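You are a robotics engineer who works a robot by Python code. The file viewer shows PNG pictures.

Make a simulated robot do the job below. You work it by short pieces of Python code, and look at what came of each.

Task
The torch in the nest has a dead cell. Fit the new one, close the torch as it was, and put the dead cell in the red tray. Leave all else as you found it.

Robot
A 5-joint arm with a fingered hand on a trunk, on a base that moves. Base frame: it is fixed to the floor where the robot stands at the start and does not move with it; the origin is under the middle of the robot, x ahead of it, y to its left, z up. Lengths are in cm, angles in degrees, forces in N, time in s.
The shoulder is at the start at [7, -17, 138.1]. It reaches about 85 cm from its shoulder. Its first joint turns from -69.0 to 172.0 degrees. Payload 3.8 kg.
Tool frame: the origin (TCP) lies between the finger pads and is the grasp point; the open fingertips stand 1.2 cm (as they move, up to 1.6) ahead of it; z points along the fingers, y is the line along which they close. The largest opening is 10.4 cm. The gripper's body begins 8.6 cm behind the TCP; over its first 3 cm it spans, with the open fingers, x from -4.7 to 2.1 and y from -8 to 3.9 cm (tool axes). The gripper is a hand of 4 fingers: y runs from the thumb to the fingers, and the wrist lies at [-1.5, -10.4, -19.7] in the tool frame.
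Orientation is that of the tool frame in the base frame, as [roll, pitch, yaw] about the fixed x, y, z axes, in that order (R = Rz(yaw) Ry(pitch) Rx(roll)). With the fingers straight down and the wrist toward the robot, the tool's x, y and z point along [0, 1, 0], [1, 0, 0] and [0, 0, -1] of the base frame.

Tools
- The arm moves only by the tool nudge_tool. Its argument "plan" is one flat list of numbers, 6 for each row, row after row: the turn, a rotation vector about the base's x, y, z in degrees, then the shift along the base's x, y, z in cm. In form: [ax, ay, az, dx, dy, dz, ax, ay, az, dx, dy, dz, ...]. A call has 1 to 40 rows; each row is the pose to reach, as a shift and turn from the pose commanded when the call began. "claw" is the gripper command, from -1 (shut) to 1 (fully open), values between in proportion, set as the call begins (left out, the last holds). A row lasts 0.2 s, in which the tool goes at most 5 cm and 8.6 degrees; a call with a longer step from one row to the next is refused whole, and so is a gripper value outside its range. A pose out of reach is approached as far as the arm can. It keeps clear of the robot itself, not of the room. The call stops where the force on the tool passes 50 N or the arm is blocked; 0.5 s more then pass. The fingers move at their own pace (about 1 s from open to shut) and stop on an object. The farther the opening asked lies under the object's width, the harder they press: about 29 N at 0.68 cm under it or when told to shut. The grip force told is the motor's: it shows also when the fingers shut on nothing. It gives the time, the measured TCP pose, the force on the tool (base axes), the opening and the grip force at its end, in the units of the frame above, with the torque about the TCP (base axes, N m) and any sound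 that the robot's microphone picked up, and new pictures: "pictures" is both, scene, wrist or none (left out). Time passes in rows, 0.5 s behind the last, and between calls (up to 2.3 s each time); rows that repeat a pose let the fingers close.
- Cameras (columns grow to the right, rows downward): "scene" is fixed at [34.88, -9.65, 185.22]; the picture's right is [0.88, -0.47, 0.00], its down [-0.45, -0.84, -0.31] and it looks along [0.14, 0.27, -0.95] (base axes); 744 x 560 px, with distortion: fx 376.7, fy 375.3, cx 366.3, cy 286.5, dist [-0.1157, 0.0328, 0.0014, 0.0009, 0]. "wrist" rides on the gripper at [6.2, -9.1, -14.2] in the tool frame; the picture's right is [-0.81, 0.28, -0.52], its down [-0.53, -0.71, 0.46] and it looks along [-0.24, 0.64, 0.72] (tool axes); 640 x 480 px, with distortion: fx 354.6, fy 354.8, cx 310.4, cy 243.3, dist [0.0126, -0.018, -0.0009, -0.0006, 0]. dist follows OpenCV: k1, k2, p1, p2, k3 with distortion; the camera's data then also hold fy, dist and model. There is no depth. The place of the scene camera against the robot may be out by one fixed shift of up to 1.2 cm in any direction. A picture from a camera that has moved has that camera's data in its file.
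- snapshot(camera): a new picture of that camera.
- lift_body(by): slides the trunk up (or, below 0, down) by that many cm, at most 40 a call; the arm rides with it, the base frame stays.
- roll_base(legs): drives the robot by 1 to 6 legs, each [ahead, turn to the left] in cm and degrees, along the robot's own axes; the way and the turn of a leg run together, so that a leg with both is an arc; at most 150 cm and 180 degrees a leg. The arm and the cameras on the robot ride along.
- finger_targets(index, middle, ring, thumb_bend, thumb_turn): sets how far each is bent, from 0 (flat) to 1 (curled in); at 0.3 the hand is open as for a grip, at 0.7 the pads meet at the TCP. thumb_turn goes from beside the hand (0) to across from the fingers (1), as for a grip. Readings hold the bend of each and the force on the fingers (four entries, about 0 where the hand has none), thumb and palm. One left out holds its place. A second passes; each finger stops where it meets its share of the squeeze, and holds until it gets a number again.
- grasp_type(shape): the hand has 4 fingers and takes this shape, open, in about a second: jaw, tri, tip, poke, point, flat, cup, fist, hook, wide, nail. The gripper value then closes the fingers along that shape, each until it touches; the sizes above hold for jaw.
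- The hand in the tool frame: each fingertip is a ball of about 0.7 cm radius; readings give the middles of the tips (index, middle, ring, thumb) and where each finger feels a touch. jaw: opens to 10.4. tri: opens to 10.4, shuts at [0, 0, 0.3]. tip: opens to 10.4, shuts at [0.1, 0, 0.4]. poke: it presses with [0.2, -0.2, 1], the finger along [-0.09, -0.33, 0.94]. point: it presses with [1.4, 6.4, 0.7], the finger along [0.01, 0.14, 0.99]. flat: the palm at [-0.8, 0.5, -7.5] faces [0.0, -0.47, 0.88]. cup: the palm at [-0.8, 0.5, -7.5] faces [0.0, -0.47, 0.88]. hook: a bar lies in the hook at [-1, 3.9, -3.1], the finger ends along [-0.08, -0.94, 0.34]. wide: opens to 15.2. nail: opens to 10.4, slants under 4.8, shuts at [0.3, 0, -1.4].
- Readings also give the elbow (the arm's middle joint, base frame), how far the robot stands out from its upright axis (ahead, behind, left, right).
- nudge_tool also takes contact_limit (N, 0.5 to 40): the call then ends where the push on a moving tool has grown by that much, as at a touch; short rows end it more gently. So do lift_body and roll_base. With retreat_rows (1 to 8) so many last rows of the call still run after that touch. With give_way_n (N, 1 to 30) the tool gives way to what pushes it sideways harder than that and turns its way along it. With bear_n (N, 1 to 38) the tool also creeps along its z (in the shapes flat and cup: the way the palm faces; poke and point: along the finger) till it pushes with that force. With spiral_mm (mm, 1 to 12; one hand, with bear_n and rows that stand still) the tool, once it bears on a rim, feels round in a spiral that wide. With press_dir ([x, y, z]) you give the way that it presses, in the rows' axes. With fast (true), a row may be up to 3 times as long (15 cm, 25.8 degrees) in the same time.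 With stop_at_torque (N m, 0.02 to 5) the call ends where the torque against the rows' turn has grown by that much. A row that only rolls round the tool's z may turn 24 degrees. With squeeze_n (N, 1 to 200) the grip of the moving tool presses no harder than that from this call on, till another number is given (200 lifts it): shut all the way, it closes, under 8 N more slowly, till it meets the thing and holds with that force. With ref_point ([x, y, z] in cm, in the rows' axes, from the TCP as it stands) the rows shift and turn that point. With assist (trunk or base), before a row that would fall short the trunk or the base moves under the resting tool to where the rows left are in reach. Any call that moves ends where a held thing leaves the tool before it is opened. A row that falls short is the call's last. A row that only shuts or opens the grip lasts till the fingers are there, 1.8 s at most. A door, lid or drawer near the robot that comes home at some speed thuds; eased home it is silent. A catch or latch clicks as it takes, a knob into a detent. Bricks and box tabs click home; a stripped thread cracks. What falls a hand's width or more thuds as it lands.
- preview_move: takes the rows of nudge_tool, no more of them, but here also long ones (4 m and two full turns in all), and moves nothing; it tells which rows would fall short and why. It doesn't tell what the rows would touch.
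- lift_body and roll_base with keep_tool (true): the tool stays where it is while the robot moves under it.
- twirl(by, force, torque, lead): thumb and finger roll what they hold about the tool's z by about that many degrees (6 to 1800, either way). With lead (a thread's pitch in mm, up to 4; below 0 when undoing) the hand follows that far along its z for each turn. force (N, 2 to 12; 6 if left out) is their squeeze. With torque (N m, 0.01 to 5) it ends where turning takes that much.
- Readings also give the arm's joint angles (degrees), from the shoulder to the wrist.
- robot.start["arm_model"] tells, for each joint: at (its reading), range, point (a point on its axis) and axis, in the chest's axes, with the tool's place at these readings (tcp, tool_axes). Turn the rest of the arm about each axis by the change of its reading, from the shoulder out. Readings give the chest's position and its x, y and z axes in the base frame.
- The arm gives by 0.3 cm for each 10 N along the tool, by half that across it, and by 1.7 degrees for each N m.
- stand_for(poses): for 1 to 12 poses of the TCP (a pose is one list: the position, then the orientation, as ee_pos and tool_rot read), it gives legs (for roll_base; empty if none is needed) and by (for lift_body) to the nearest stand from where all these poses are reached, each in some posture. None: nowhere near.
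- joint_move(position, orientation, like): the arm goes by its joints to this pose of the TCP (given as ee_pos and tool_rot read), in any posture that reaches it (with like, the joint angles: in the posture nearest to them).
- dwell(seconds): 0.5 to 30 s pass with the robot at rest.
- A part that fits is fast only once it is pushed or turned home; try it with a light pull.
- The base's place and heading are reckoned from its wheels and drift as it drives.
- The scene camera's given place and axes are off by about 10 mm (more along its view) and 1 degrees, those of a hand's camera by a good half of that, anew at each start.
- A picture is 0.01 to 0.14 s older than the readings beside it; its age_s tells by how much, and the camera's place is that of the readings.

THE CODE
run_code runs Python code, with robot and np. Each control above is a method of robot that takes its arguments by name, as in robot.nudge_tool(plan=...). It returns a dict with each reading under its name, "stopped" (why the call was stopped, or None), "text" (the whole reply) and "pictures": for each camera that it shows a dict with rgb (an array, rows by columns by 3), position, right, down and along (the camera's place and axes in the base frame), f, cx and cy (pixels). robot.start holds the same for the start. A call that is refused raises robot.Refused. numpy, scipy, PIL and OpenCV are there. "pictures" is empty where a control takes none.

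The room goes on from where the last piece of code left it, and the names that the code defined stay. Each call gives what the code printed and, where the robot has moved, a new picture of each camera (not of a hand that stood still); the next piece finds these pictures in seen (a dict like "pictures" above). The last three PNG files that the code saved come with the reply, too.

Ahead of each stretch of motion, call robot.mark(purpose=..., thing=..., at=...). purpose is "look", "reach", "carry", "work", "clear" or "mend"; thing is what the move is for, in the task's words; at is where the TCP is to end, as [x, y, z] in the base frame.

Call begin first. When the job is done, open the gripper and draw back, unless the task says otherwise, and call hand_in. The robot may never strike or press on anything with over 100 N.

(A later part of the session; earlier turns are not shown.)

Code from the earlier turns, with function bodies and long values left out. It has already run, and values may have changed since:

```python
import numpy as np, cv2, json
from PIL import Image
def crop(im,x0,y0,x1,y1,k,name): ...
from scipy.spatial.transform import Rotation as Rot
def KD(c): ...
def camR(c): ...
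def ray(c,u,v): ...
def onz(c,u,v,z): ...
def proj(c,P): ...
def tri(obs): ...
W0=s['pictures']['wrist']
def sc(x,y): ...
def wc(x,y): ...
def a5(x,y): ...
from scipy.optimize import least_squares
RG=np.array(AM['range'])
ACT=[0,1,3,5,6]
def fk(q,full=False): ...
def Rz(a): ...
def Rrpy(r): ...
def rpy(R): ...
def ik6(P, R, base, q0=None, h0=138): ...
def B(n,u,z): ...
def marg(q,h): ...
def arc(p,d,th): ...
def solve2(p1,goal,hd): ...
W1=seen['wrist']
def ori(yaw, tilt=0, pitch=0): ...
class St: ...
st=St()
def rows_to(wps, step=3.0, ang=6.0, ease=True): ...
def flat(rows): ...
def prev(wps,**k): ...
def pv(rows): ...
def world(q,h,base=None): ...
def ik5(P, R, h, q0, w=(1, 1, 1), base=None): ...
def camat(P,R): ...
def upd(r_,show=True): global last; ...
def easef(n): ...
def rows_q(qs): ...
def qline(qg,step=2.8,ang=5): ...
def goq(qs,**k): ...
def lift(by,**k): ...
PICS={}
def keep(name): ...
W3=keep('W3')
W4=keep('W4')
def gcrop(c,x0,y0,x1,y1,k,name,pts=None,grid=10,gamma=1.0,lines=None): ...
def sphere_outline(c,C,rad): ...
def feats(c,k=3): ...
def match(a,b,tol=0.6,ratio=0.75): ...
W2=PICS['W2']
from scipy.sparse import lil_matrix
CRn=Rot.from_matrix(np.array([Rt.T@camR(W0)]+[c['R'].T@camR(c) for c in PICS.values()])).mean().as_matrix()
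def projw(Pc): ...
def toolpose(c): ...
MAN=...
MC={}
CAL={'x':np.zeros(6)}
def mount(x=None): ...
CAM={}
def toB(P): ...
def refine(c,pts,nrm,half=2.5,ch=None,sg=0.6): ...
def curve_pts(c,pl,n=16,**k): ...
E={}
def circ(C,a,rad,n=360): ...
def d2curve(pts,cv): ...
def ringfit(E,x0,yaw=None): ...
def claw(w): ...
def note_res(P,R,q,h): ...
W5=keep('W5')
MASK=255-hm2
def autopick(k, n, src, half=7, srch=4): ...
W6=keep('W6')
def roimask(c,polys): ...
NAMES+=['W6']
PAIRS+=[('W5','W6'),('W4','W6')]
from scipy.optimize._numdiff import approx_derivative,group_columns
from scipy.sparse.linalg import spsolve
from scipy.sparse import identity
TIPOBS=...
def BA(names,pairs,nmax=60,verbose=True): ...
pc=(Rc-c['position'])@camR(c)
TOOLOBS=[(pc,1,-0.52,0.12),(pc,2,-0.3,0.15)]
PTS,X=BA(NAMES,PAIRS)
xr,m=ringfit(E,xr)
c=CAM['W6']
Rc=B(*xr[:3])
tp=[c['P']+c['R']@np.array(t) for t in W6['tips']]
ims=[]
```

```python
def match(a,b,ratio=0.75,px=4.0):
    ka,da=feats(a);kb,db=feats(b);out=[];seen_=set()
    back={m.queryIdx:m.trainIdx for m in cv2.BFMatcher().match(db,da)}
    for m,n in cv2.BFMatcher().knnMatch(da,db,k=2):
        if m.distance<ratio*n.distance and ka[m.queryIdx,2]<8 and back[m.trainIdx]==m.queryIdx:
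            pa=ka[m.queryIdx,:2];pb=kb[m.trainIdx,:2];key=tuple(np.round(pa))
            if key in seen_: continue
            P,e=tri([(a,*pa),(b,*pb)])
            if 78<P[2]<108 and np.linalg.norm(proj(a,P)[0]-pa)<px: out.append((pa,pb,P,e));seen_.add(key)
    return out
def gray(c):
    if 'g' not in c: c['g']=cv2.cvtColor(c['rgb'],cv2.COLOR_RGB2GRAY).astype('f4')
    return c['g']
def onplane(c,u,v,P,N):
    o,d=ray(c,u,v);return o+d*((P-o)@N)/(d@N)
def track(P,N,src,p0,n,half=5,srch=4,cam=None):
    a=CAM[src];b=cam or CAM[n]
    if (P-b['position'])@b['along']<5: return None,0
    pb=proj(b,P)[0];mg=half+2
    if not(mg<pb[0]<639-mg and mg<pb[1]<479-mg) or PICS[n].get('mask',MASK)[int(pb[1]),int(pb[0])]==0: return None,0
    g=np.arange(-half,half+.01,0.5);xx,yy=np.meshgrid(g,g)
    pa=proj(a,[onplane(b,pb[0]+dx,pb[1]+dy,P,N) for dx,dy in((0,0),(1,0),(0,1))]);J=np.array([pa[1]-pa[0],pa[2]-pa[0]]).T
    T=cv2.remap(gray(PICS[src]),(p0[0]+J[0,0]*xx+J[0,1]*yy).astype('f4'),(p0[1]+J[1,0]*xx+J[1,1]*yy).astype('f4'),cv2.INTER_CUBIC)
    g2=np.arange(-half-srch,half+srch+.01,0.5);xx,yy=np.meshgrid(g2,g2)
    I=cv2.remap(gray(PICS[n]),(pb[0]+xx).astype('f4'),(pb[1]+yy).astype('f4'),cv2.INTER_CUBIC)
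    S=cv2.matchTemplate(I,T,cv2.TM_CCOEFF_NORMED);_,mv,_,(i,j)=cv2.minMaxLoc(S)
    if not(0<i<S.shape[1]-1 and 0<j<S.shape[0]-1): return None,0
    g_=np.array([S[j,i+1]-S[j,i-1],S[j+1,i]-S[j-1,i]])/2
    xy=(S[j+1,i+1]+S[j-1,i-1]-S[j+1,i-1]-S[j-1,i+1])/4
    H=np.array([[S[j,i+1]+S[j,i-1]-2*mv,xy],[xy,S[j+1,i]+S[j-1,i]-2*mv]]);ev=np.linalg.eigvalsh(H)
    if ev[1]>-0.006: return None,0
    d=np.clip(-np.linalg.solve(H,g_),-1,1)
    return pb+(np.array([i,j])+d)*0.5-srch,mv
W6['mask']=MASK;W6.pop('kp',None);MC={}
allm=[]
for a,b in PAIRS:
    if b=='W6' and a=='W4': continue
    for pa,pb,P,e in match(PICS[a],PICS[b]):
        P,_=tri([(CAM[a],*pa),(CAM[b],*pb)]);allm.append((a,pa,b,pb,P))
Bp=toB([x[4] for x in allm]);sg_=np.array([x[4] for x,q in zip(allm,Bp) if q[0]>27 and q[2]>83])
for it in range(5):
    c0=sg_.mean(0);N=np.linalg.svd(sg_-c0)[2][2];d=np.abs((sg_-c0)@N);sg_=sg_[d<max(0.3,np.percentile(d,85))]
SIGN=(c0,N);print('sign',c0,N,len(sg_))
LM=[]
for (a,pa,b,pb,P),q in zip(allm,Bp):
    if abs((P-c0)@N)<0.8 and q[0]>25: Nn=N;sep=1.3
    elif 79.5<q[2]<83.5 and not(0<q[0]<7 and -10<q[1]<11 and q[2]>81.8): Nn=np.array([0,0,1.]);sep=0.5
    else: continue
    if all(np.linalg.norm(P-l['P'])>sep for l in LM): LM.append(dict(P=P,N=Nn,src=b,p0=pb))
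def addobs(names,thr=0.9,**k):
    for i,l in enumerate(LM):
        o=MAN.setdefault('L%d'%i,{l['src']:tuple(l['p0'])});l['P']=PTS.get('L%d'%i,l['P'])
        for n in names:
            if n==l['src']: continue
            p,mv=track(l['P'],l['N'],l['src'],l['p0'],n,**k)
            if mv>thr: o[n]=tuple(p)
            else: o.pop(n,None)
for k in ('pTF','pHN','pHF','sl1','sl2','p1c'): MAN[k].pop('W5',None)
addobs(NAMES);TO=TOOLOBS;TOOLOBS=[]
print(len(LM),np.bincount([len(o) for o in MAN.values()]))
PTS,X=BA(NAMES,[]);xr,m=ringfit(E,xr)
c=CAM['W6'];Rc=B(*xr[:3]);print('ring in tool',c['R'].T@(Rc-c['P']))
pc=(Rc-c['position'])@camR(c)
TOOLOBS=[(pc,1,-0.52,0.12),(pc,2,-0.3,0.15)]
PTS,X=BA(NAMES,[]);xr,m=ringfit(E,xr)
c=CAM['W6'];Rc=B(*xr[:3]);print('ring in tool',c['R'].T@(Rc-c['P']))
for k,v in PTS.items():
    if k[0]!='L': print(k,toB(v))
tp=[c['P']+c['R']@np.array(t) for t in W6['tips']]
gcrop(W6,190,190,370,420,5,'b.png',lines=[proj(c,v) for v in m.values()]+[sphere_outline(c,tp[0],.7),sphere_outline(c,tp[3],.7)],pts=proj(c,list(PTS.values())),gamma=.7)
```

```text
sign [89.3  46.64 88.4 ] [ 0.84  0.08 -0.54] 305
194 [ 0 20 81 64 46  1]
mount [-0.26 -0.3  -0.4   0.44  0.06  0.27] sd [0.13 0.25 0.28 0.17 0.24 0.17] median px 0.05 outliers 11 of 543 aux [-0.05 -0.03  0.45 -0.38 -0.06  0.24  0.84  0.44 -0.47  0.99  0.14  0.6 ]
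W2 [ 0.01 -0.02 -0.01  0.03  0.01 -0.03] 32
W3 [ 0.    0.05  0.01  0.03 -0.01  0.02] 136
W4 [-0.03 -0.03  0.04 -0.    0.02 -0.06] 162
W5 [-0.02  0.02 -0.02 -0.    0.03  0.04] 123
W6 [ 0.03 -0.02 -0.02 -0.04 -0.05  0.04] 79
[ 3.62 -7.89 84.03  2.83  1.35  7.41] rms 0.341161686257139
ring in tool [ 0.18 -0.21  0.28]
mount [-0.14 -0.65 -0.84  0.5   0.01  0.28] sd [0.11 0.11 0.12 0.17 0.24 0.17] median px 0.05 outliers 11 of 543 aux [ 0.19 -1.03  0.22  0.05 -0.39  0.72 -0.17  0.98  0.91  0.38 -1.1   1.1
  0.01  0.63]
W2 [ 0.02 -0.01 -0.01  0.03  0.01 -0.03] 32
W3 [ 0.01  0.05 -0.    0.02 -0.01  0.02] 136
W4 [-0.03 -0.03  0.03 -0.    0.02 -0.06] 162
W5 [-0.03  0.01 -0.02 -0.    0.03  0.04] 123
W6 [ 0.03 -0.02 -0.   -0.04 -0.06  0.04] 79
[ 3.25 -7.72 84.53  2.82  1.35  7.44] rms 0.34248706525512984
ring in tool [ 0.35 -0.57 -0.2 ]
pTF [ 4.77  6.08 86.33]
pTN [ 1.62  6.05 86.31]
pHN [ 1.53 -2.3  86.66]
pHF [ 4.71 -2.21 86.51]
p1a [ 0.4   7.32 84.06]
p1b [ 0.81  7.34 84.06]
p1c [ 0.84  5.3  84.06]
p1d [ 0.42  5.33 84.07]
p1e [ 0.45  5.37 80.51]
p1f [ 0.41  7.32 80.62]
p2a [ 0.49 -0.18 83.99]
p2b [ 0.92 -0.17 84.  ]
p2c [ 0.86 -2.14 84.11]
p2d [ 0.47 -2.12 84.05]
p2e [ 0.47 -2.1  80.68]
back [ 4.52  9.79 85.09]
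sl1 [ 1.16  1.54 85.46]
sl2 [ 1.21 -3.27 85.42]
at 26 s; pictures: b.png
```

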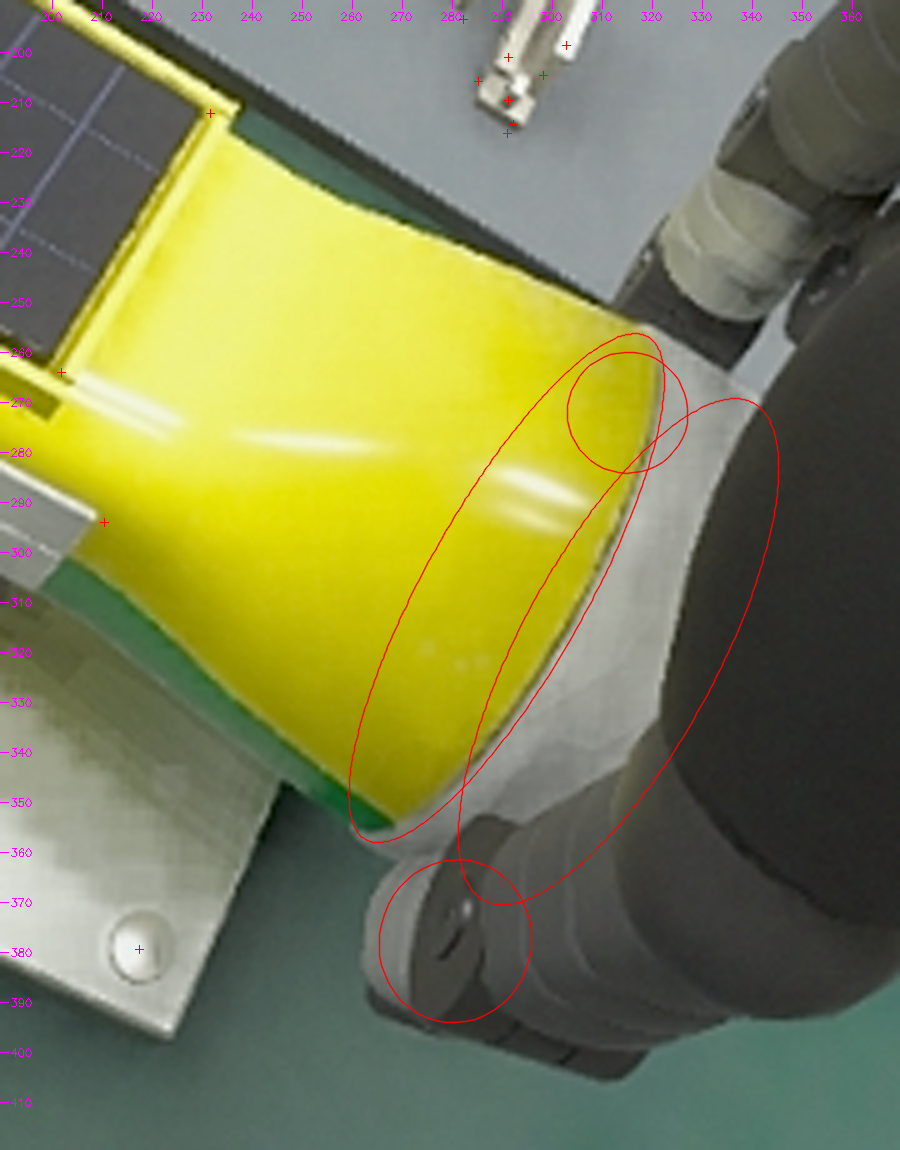

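```python
def ikax(pt,ax,Pw,Aw,h,q0):
    # tool point pt to Pw, tool axis ax along Aw; the turn about that axis is free
    def f(x):
        q=np.zeros(7);q[ACT]=x;p,rr=world(q,h)
        return np.r_[(p+rr@pt-Pw),np.cross(rr@ax,Aw)*20,(x-np.array(q0)[ACT])*1e-4]
    lo=RG[ACT,0]+0.3;hi=RG[ACT,1]-0.3
    o=least_squares(f,np.clip(np.array(q0)[ACT],lo+1e-3,hi-1e-3),bounds=(lo,hi),xtol=1e-12,ftol=1e-12)
    q=np.zeros(7);q[ACT]=o.x;return q,np.linalg.norm(o.fun[:6])
def slide(pt,ax,ds):
    # joint rows that shift the held point by each of ds, keeping the held axis
    p,rr=world(st.q,st.h);P0=p+rr@pt;A=rr@ax;q=st.q.copy();out=[]
    for d in ds:
        q,e=ikax(pt,ax,P0+d,A,st.h,q);assert e<0.05,e;out.append(q)
    return out
TA=Rz(7.3)[:,1];TN=Rz(7.3)[:,0]
rpt=np.array([0.43,-0.57,-0.2]);rax=CAM['W6']['R'].T@TA
qs=slide(rpt,rax,[-TA*0.8*k/5 for k in range(1,6)]);print(rows_q(qs))
robot.mark(purpose="work",thing="ring at the torch's head",at=[float(v) for v in (st.P-TA*3).round(1)])
goq(qs,contact_limit=16);print(last['fingertips'],last['finger forces'])
W7=keep('W7')
Image.fromarray(np.hstack([gcrop(W6,90,190,370,420,3,None,grid=20),gcrop(W7,90,190,370,420,3,None,grid=20)])).save('a.png')
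```

```text
[[-0.    0.03 -0.    0.02 -0.16 -0.  ]
 [-0.01  0.06 -0.    0.04 -0.32 -0.  ]
 [-0.01  0.09 -0.    0.06 -0.48 -0.  ]
 [-0.01  0.11 -0.    0.08 -0.63 -0.  ]
 [-0.02  0.13 -0.    0.1  -0.79 -0.  ]]
t 26.9 pos [62.92, 28.79, 84.18] rot [180.0, -0.3, 96.6] F [0.6, 0.0, -0.1] T [0.01, 0.0, -0.04] w 4.73 gf 20.2 h 133.79 q [-51.9  77.   86.2  -7.6  92.2] stop None
    touch: [[0.2, 2.17, 0.29], -, -, [-0.07, -3.35, 0.0]] | joints allow a turn about the tool's z of: [10.0, 0.0]
[[0.2, 2.66, 0.42], [-0.91, -0.18, -5.88], [-2.55, -0.36, -6.54], [0.0, -3.85, 0.31]] [19.8, 0.1, 0.0, 0.0, 19.3, 0.0]
at 27 s; pictures: scene, wrist, a.png
```

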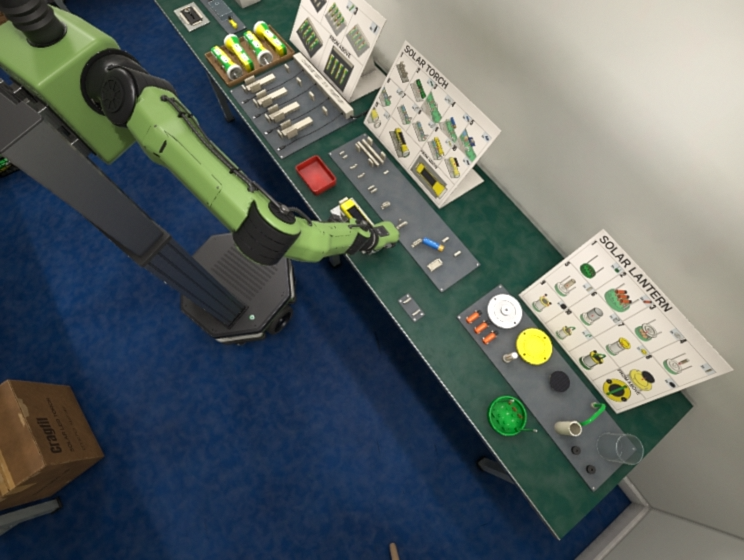

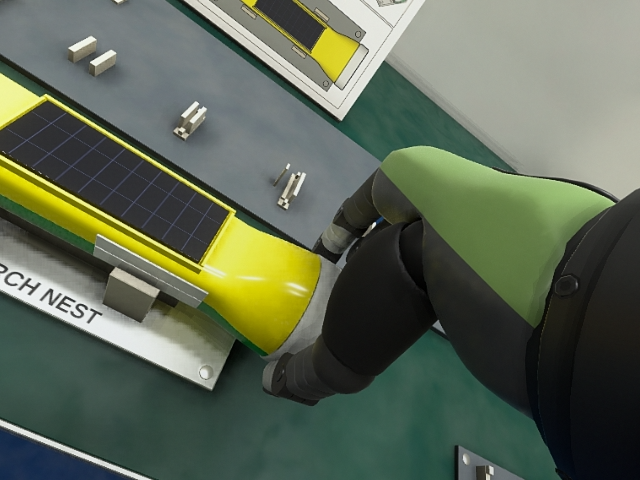

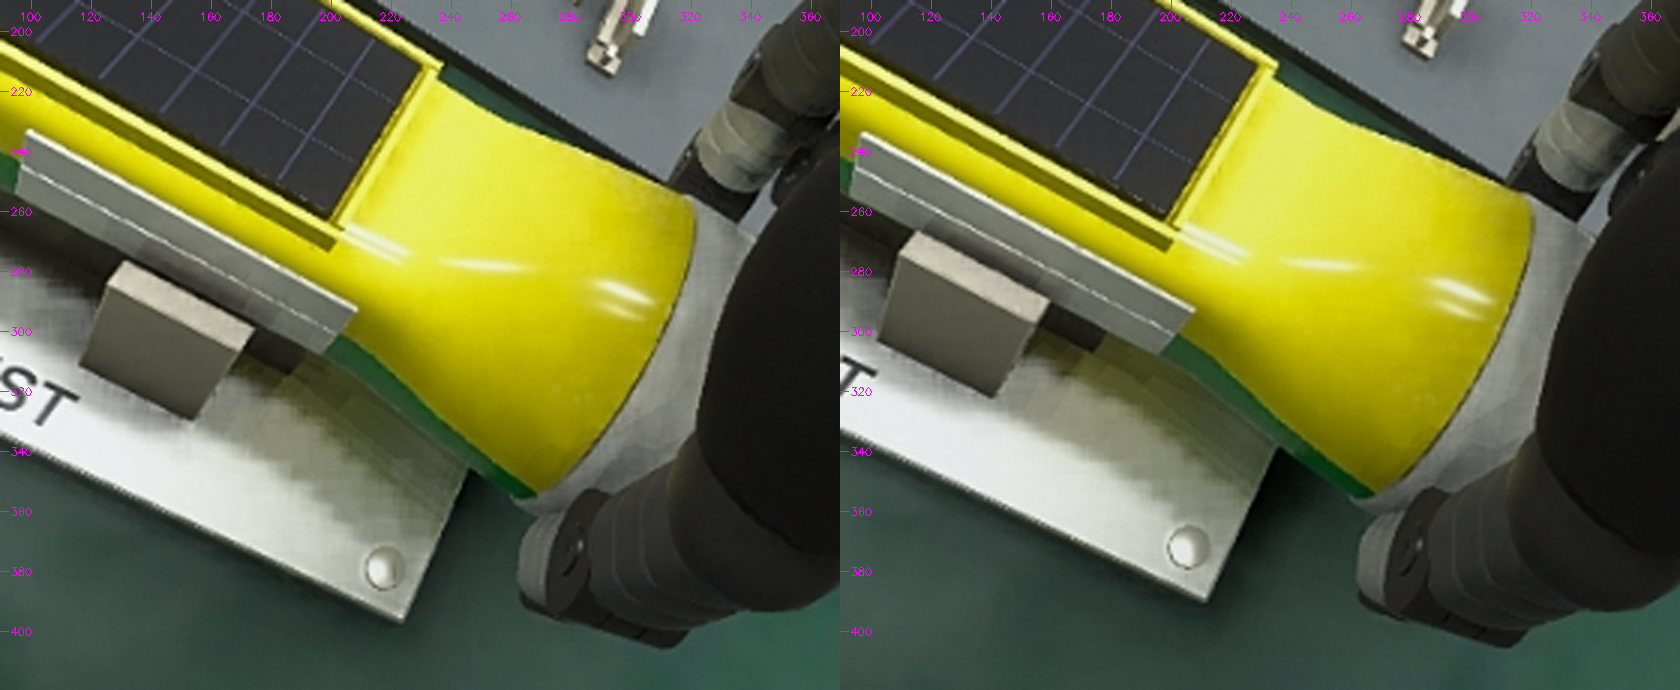

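```python
A=gcrop(W0,212,0,262,45,12,None,grid=0);Bq=gcrop(W2,255,160,305,205,12,None,grid=0)
Image.fromarray(np.hstack([A,Bq])).save('a.png')
gcrop(W4,195,35,335,145,8,'b.png',grid=0)
gcrop(W2,355,45,415,120,13,'c.png',grid=0)
print('plate corner',toB(onz(CAM['W4'],192,360.3,80.62)),'f12',toB(onz(CAM['W3'],155.5,187.5,81.0)),'rail end',toB(onz(CAM['W3'],125,168,82)))
```

```text
plate corner [-0.91 -6.8  80.62] f12 [21.59 12.78 81.  ] rail end [20.61 16.04 82.  ]
at 27 s; pictures: a.png, b.png, c.png
```

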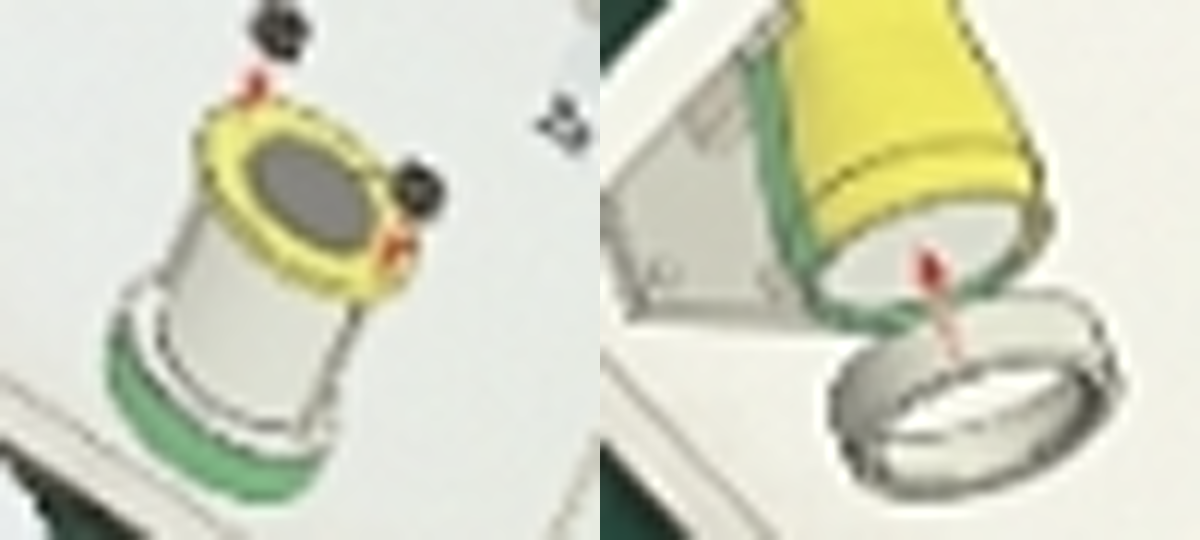

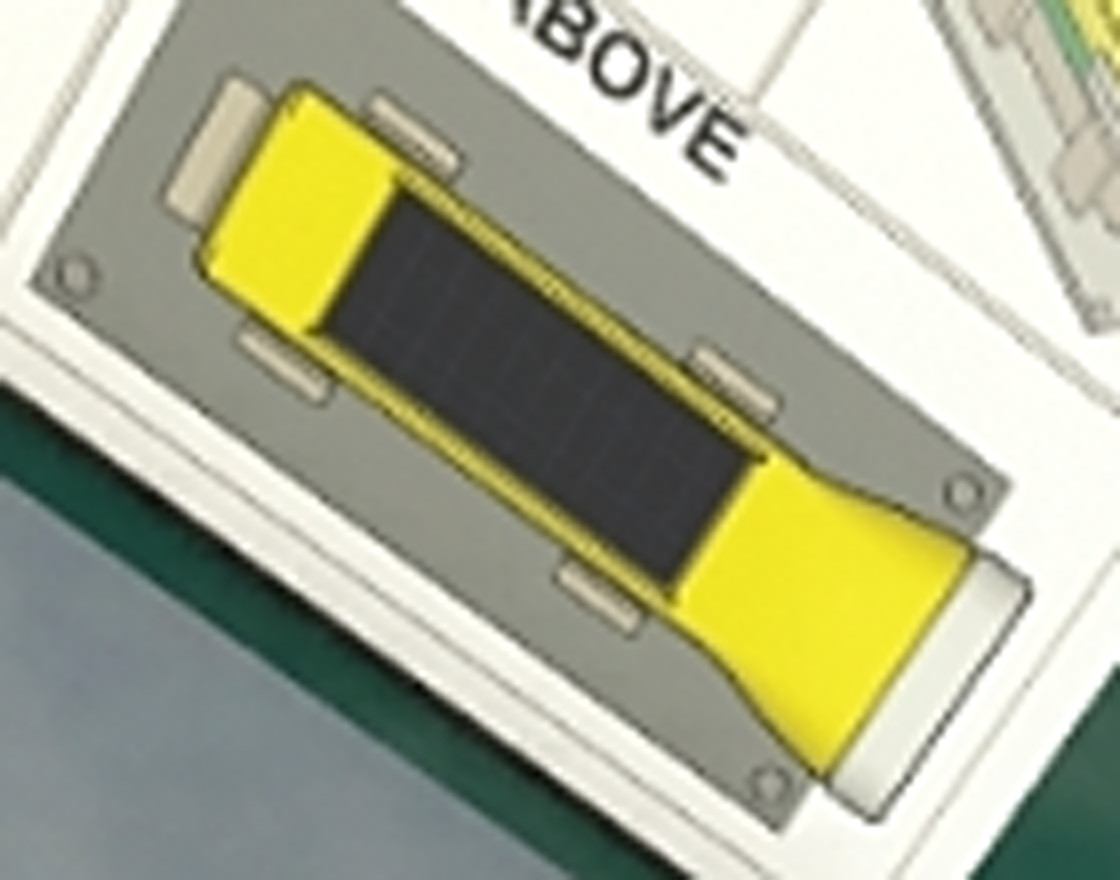

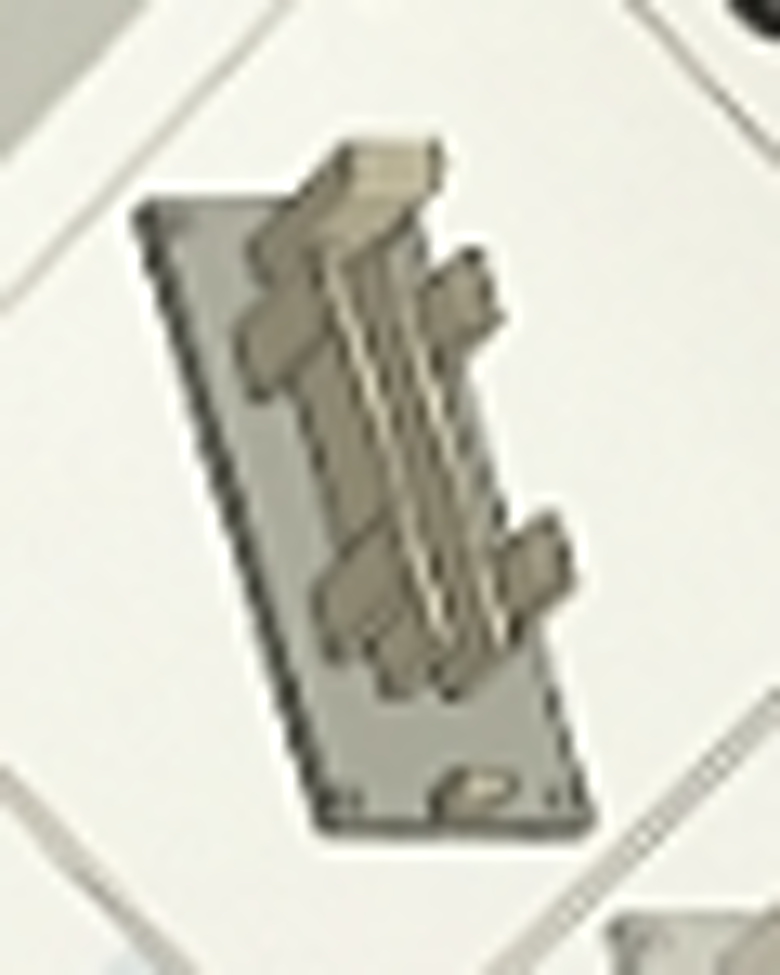

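```python
def Fb(r_=None):
    r_=r_ or last;F=np.array(r_.get('mean force',r_['wrist_force']));return np.array([F@TN,F@TA,F[2]]).round(1)
robot.mark(purpose="mend",thing="torch back into its nest, wedged against the posts",at=[float(v) for v in (st.P+TA*0.7+TN*0.6).round(1)])
ds=[TA*0.7*k/3 for k in range(1,4)]+[TA*0.7+TN*0.12*k for k in range(1,11)]
goq(slide(rpt,rax,ds),contact_limit=10,claw=-1,squeeze_n=200);print(last['fingertips'],last['finger forces'],Fb(),toB(st.P))
W8=keep('W8')
Image.fromarray(np.hstack([gcrop(W6,90,190,370,420,3,None,grid=20),gcrop(W8,90,190,370,420,3,None,grid=20)])).save('a.png')
```

```text
t 30.1 pos [63.54, 29.54, 84.17] rot [177.9, -0.1, 97.0] F [-3.6, -0.7, 0.0] T [-0.04, 0.01, 0.03] w 4.27 gf 29.0 h 133.75 q [-49.2  74.5  86.3  -8.1  88.8] stop stopped in row 13: the force on the tool changed by as much as was asked; the commanded pose now lies on the row's line, as far along as the tool got
    touch: [[0.11, 1.98, 0.28], -, -, [-0.03, -3.61, -0.07]] | joints allow a turn about the tool's z of: [10.0, 0.0] | stopped in row 13: the force on the tool changed by as much as was asked; the commanded pose now lies on the row's line, as far along as the tool got
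[[0.26, 2.29, 0.35], [-0.91, -0.18, -5.88], [-2.55, -0.36, -6.54], [0.01, -3.96, 0.3]] [26.9, 0.1, 0.0, 0.1, 30.4, 0.0] [-3.7 -0.2  0. ] [ 4.39 -8.06 84.17]
at 30 s; pictures: scene, wrist, a.png
```

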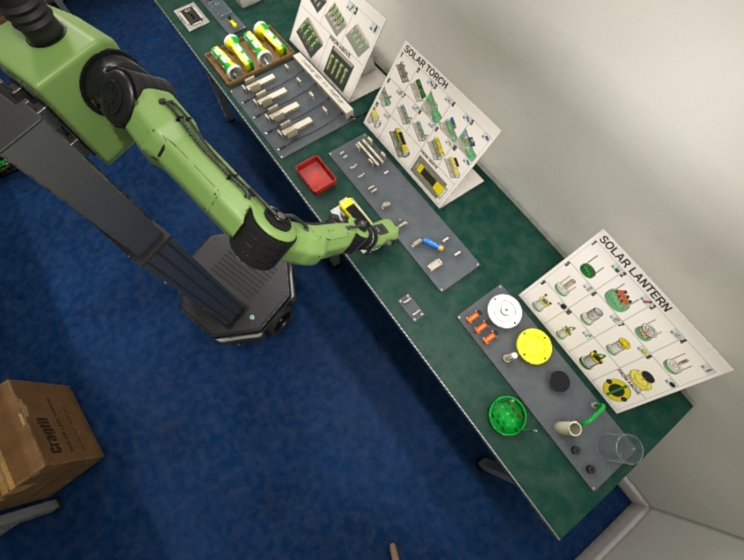

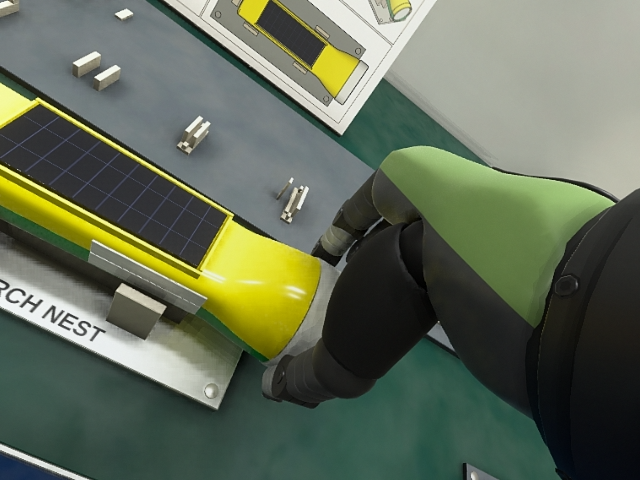

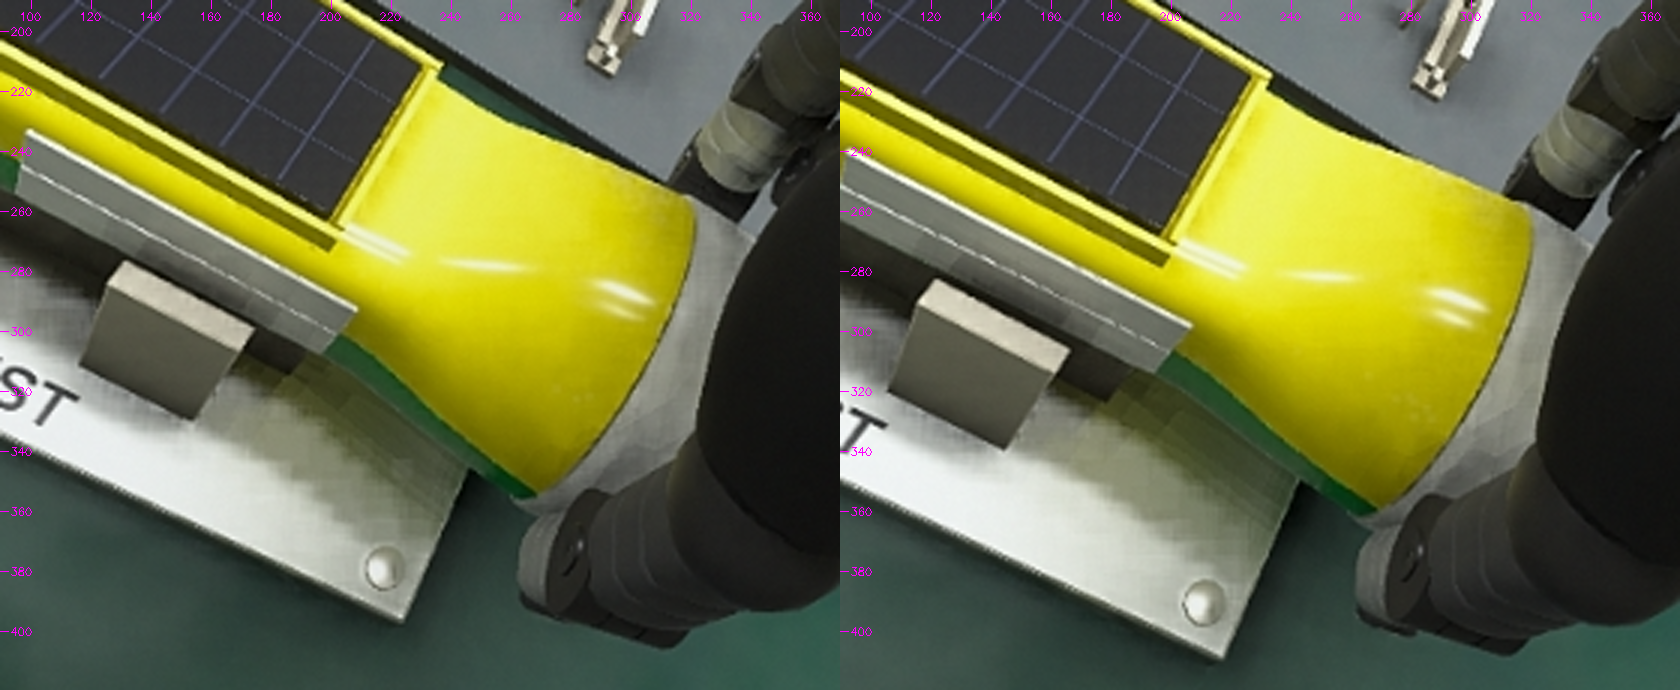

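```python
robot.mark(purpose="work",thing="ring at the torch's head",at=[float(v) for v in (st.P-TA*3).round(1)])
rpt=np.array([0.43,-0.8,-0.2])
ds=[TN*0.3,TN*0.6]+[TN*0.6-TA*0.125*k for k in range(1,5)]
goq(slide(rpt,rax,ds));print(last['fingertips'],last['finger forces'],Fb(),toB(st.P))
W9=keep('W9')
Image.fromarray(np.hstack([gcrop(W8,90,190,370,420,3,None,grid=20),gcrop(W9,90,190,370,420,3,None,grid=20)])).save('a.png')
```

```text
t 31.7 pos [63.81, 29.11, 84.08] rot [176.5, -0.3, 97.3] F [-13.8, 1.1, 0.4] T [0.0, 0.06, 0.08] w 4.2 gf 29.2 h 133.82 q [-47.6  72.9  84.8  -6.7  86.8] stop None
    touch: [[-0.01, 1.65, 0.16], -, -, [0.41, -3.9, -0.28]] | joints allow a turn about the tool's z of: [10.0, 0.0] | heard: pop
[[-0.03, 2.1, 0.36], [-0.91, -0.18, -5.88], [-2.55, -0.36, -6.54], [0.36, -4.14, 0.26]] [21.8, 0.0, 0.0, 0.0, 34.8, 0.0] [-13.5   2.8   0.4] [ 4.61 -8.51 84.08]
at 32 s; pictures: scene, wrist, a.png
```

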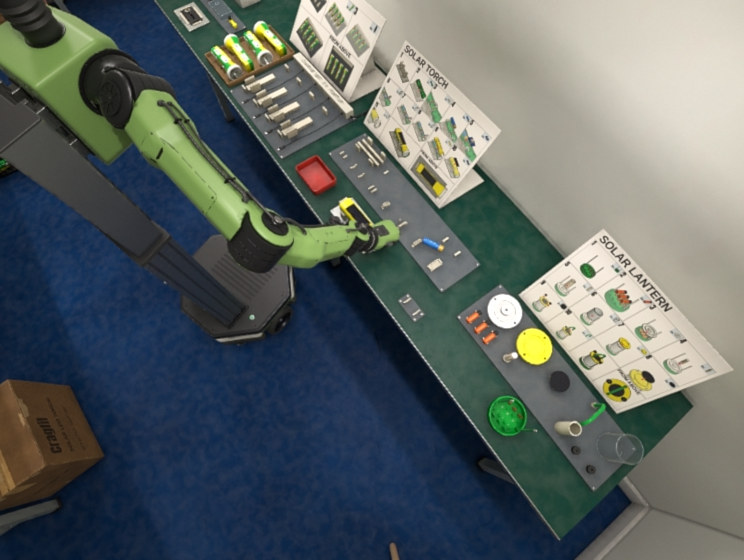

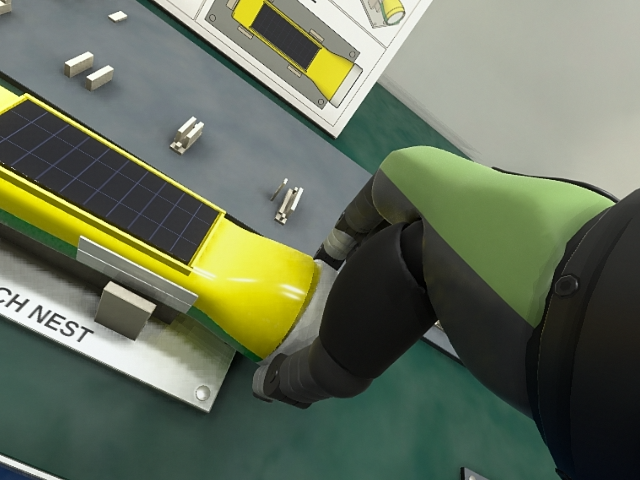

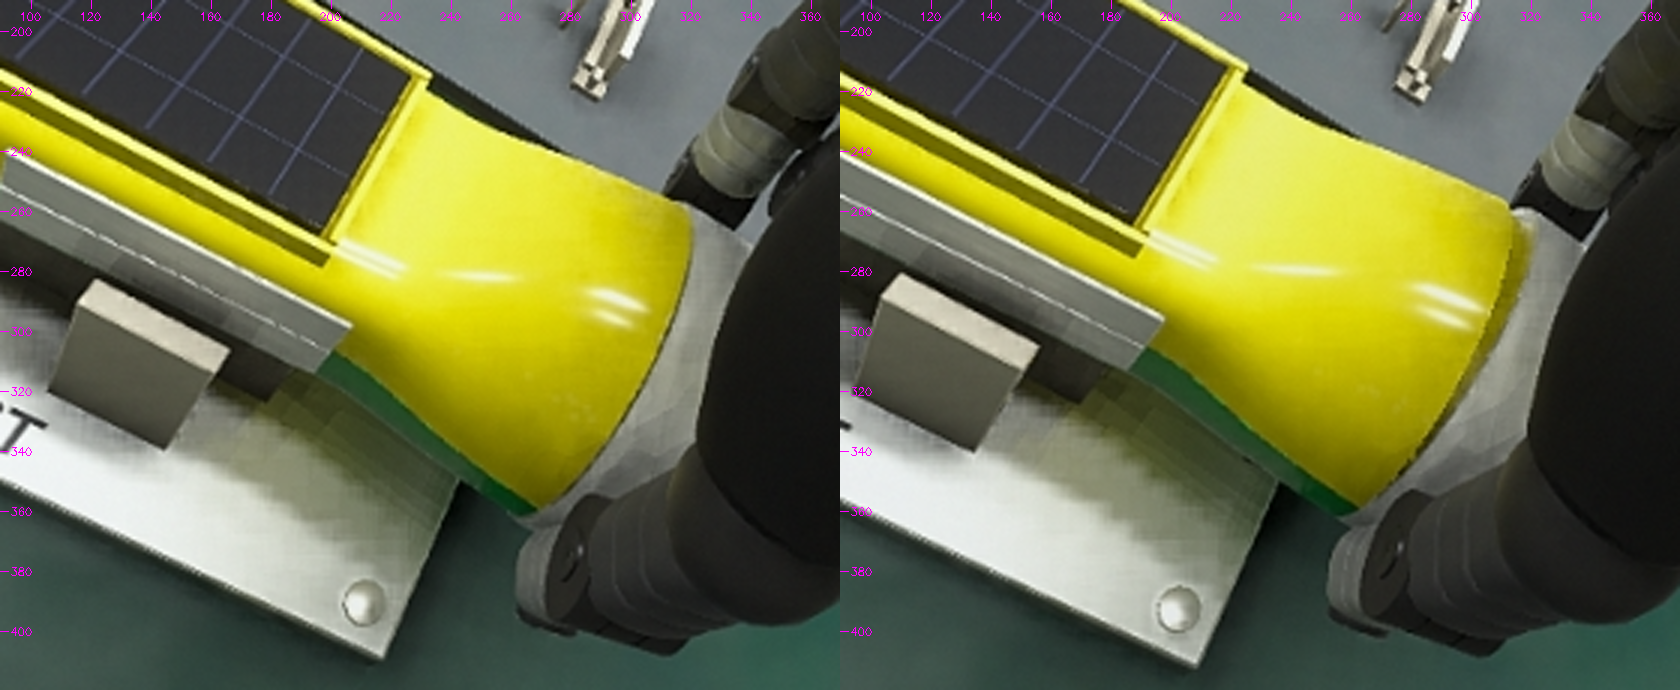

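```python
rpt=np.array([0.43,-1.0,-0.2])
ds=[-TN*0.3-TA*0.08,-TN*0.6-TA*0.16,-TN*0.85-TA*0.28,-TN*0.9-TA*0.5]
goq(slide(rpt,rax,ds));print(last['fingertips'],last['finger forces'],Fb(),toB(st.P))
W10=keep('W10')
Image.fromarray(np.hstack([gcrop(W9,90,190,370,420,3,None,grid=20),gcrop(W10,90,190,370,420,3,None,grid=20)])).save('a.png')
```

```text
t 33.7 pos [63.44, 28.45, 84.25] rot [178.6, 0.1, 97.0] F [-0.7, 0.1, -0.7] T [0.0, 0.05, 0.03] w 4.34 gf 21.9 h 133.82 q [-50.1  75.4  84.8  -6.6  89.8] stop None
    touch: [[0.03, 2.13, 0.29], -, -, [0.02, -3.43, 0.05]] | joints allow a turn about the tool's z of: [10.0, 0.0]
[[0.11, 2.48, 0.44], [-0.89, -0.28, -6.06], [-2.54, -0.33, -6.62], [-0.02, -3.84, 0.31]] [15.0, 0.0, 0.0, 0.0, 15.4, 0.1] [-0.7  0.2 -0.7] [ 4.16 -9.12 84.25]
at 34 s; pictures: scene, wrist, a.png
```

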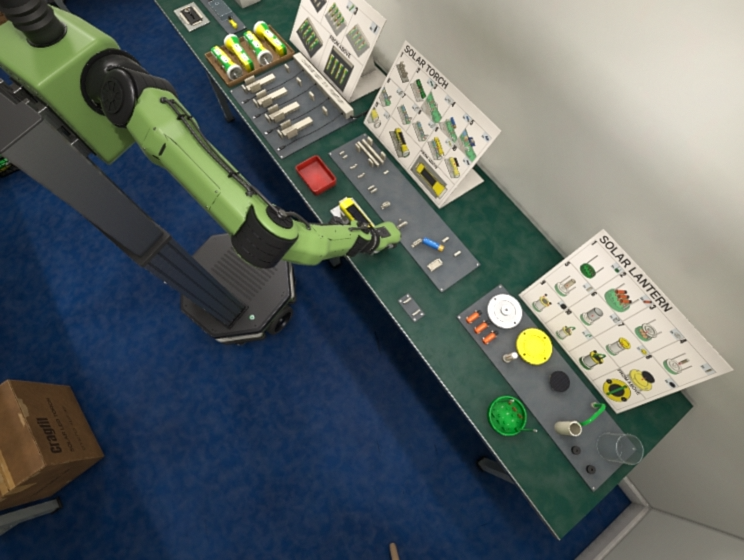

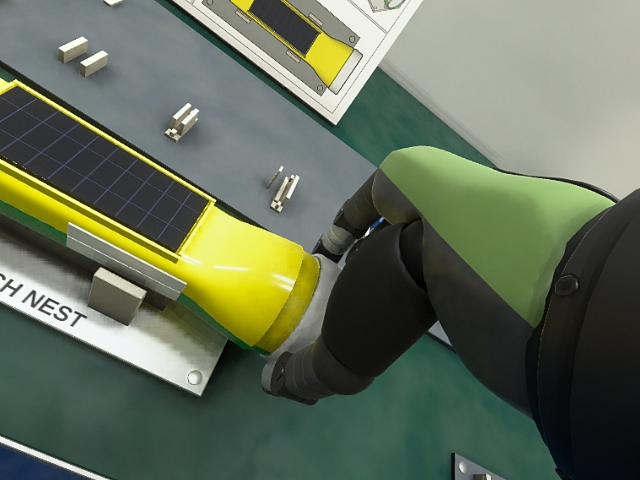

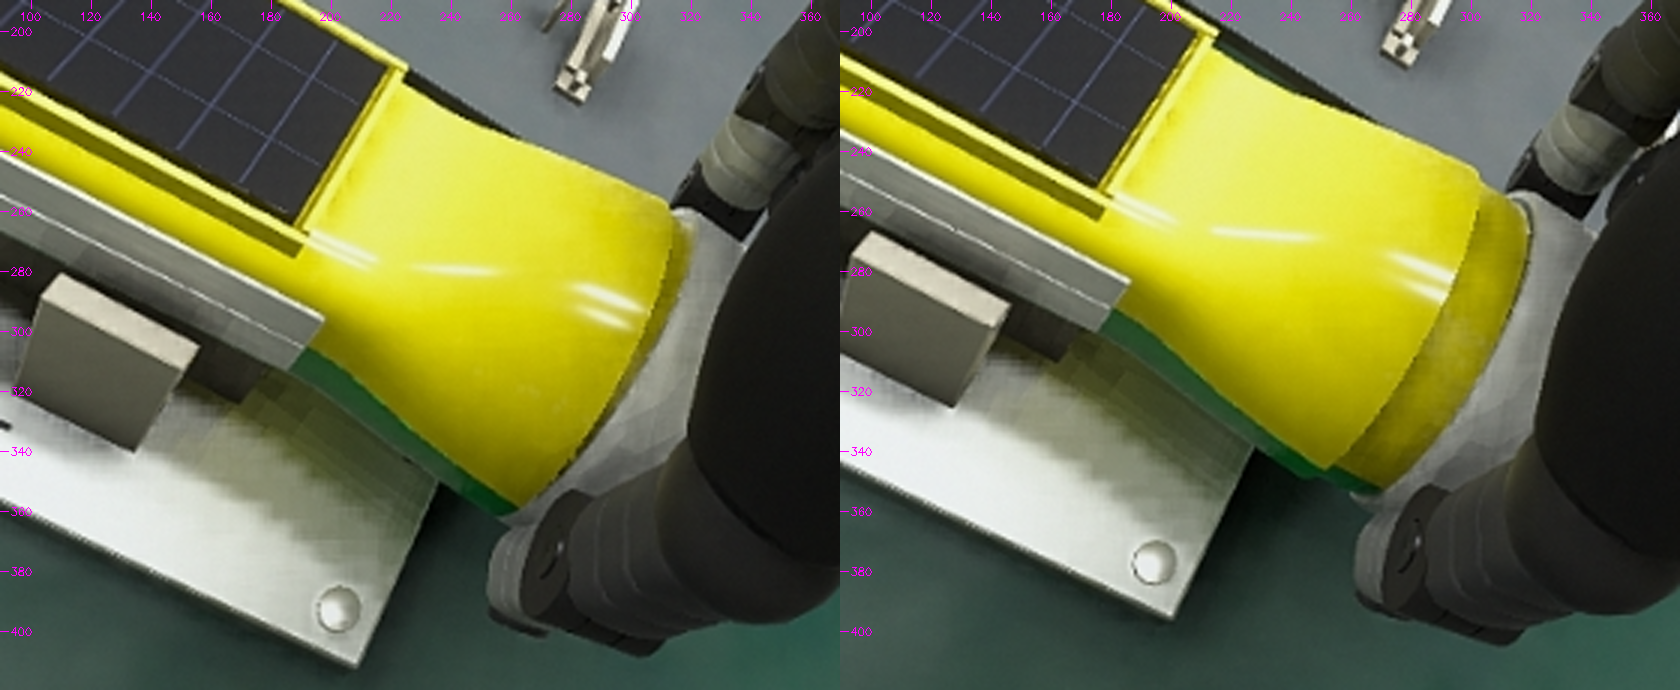

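```python
def addpic(name,c,rr):
    c=dict(c);c['P']=np.array(rr[0]);c['R']=Rrpy(rr[1]);PICS[name]=c;return c
W1=addpic('W1',W1,([48.44,26.32,102.82],[180.0,-0.1,155.1]));W1['sg']=[1.5,1.5,.1,.1,.1,1.0]
def camguess(c):
    P,R=toolpose(c);cp,cr=mount();M=R@cr
    return dict(rgb=c['rgb'],position=P+R@cp,right=M[:,0],down=M[:,1],along=M[:,2],P=P,R=R,**{k:c[k] for k in('f','fy','cx','cy','dist')})
CAM['W1']=camguess(W1)
gcrop(W1,0,0,640,480,2,'a.png',pts=proj(CAM['W1'],[v for k,v in PTS.items()]),grid=40)
gcrop(W3,350,335,440,475,8,'b.png')
gcrop(W1,365,375,470,480,10,'c.png')
```

```text
at 34 s; pictures: a.png, b.png, c.png
```

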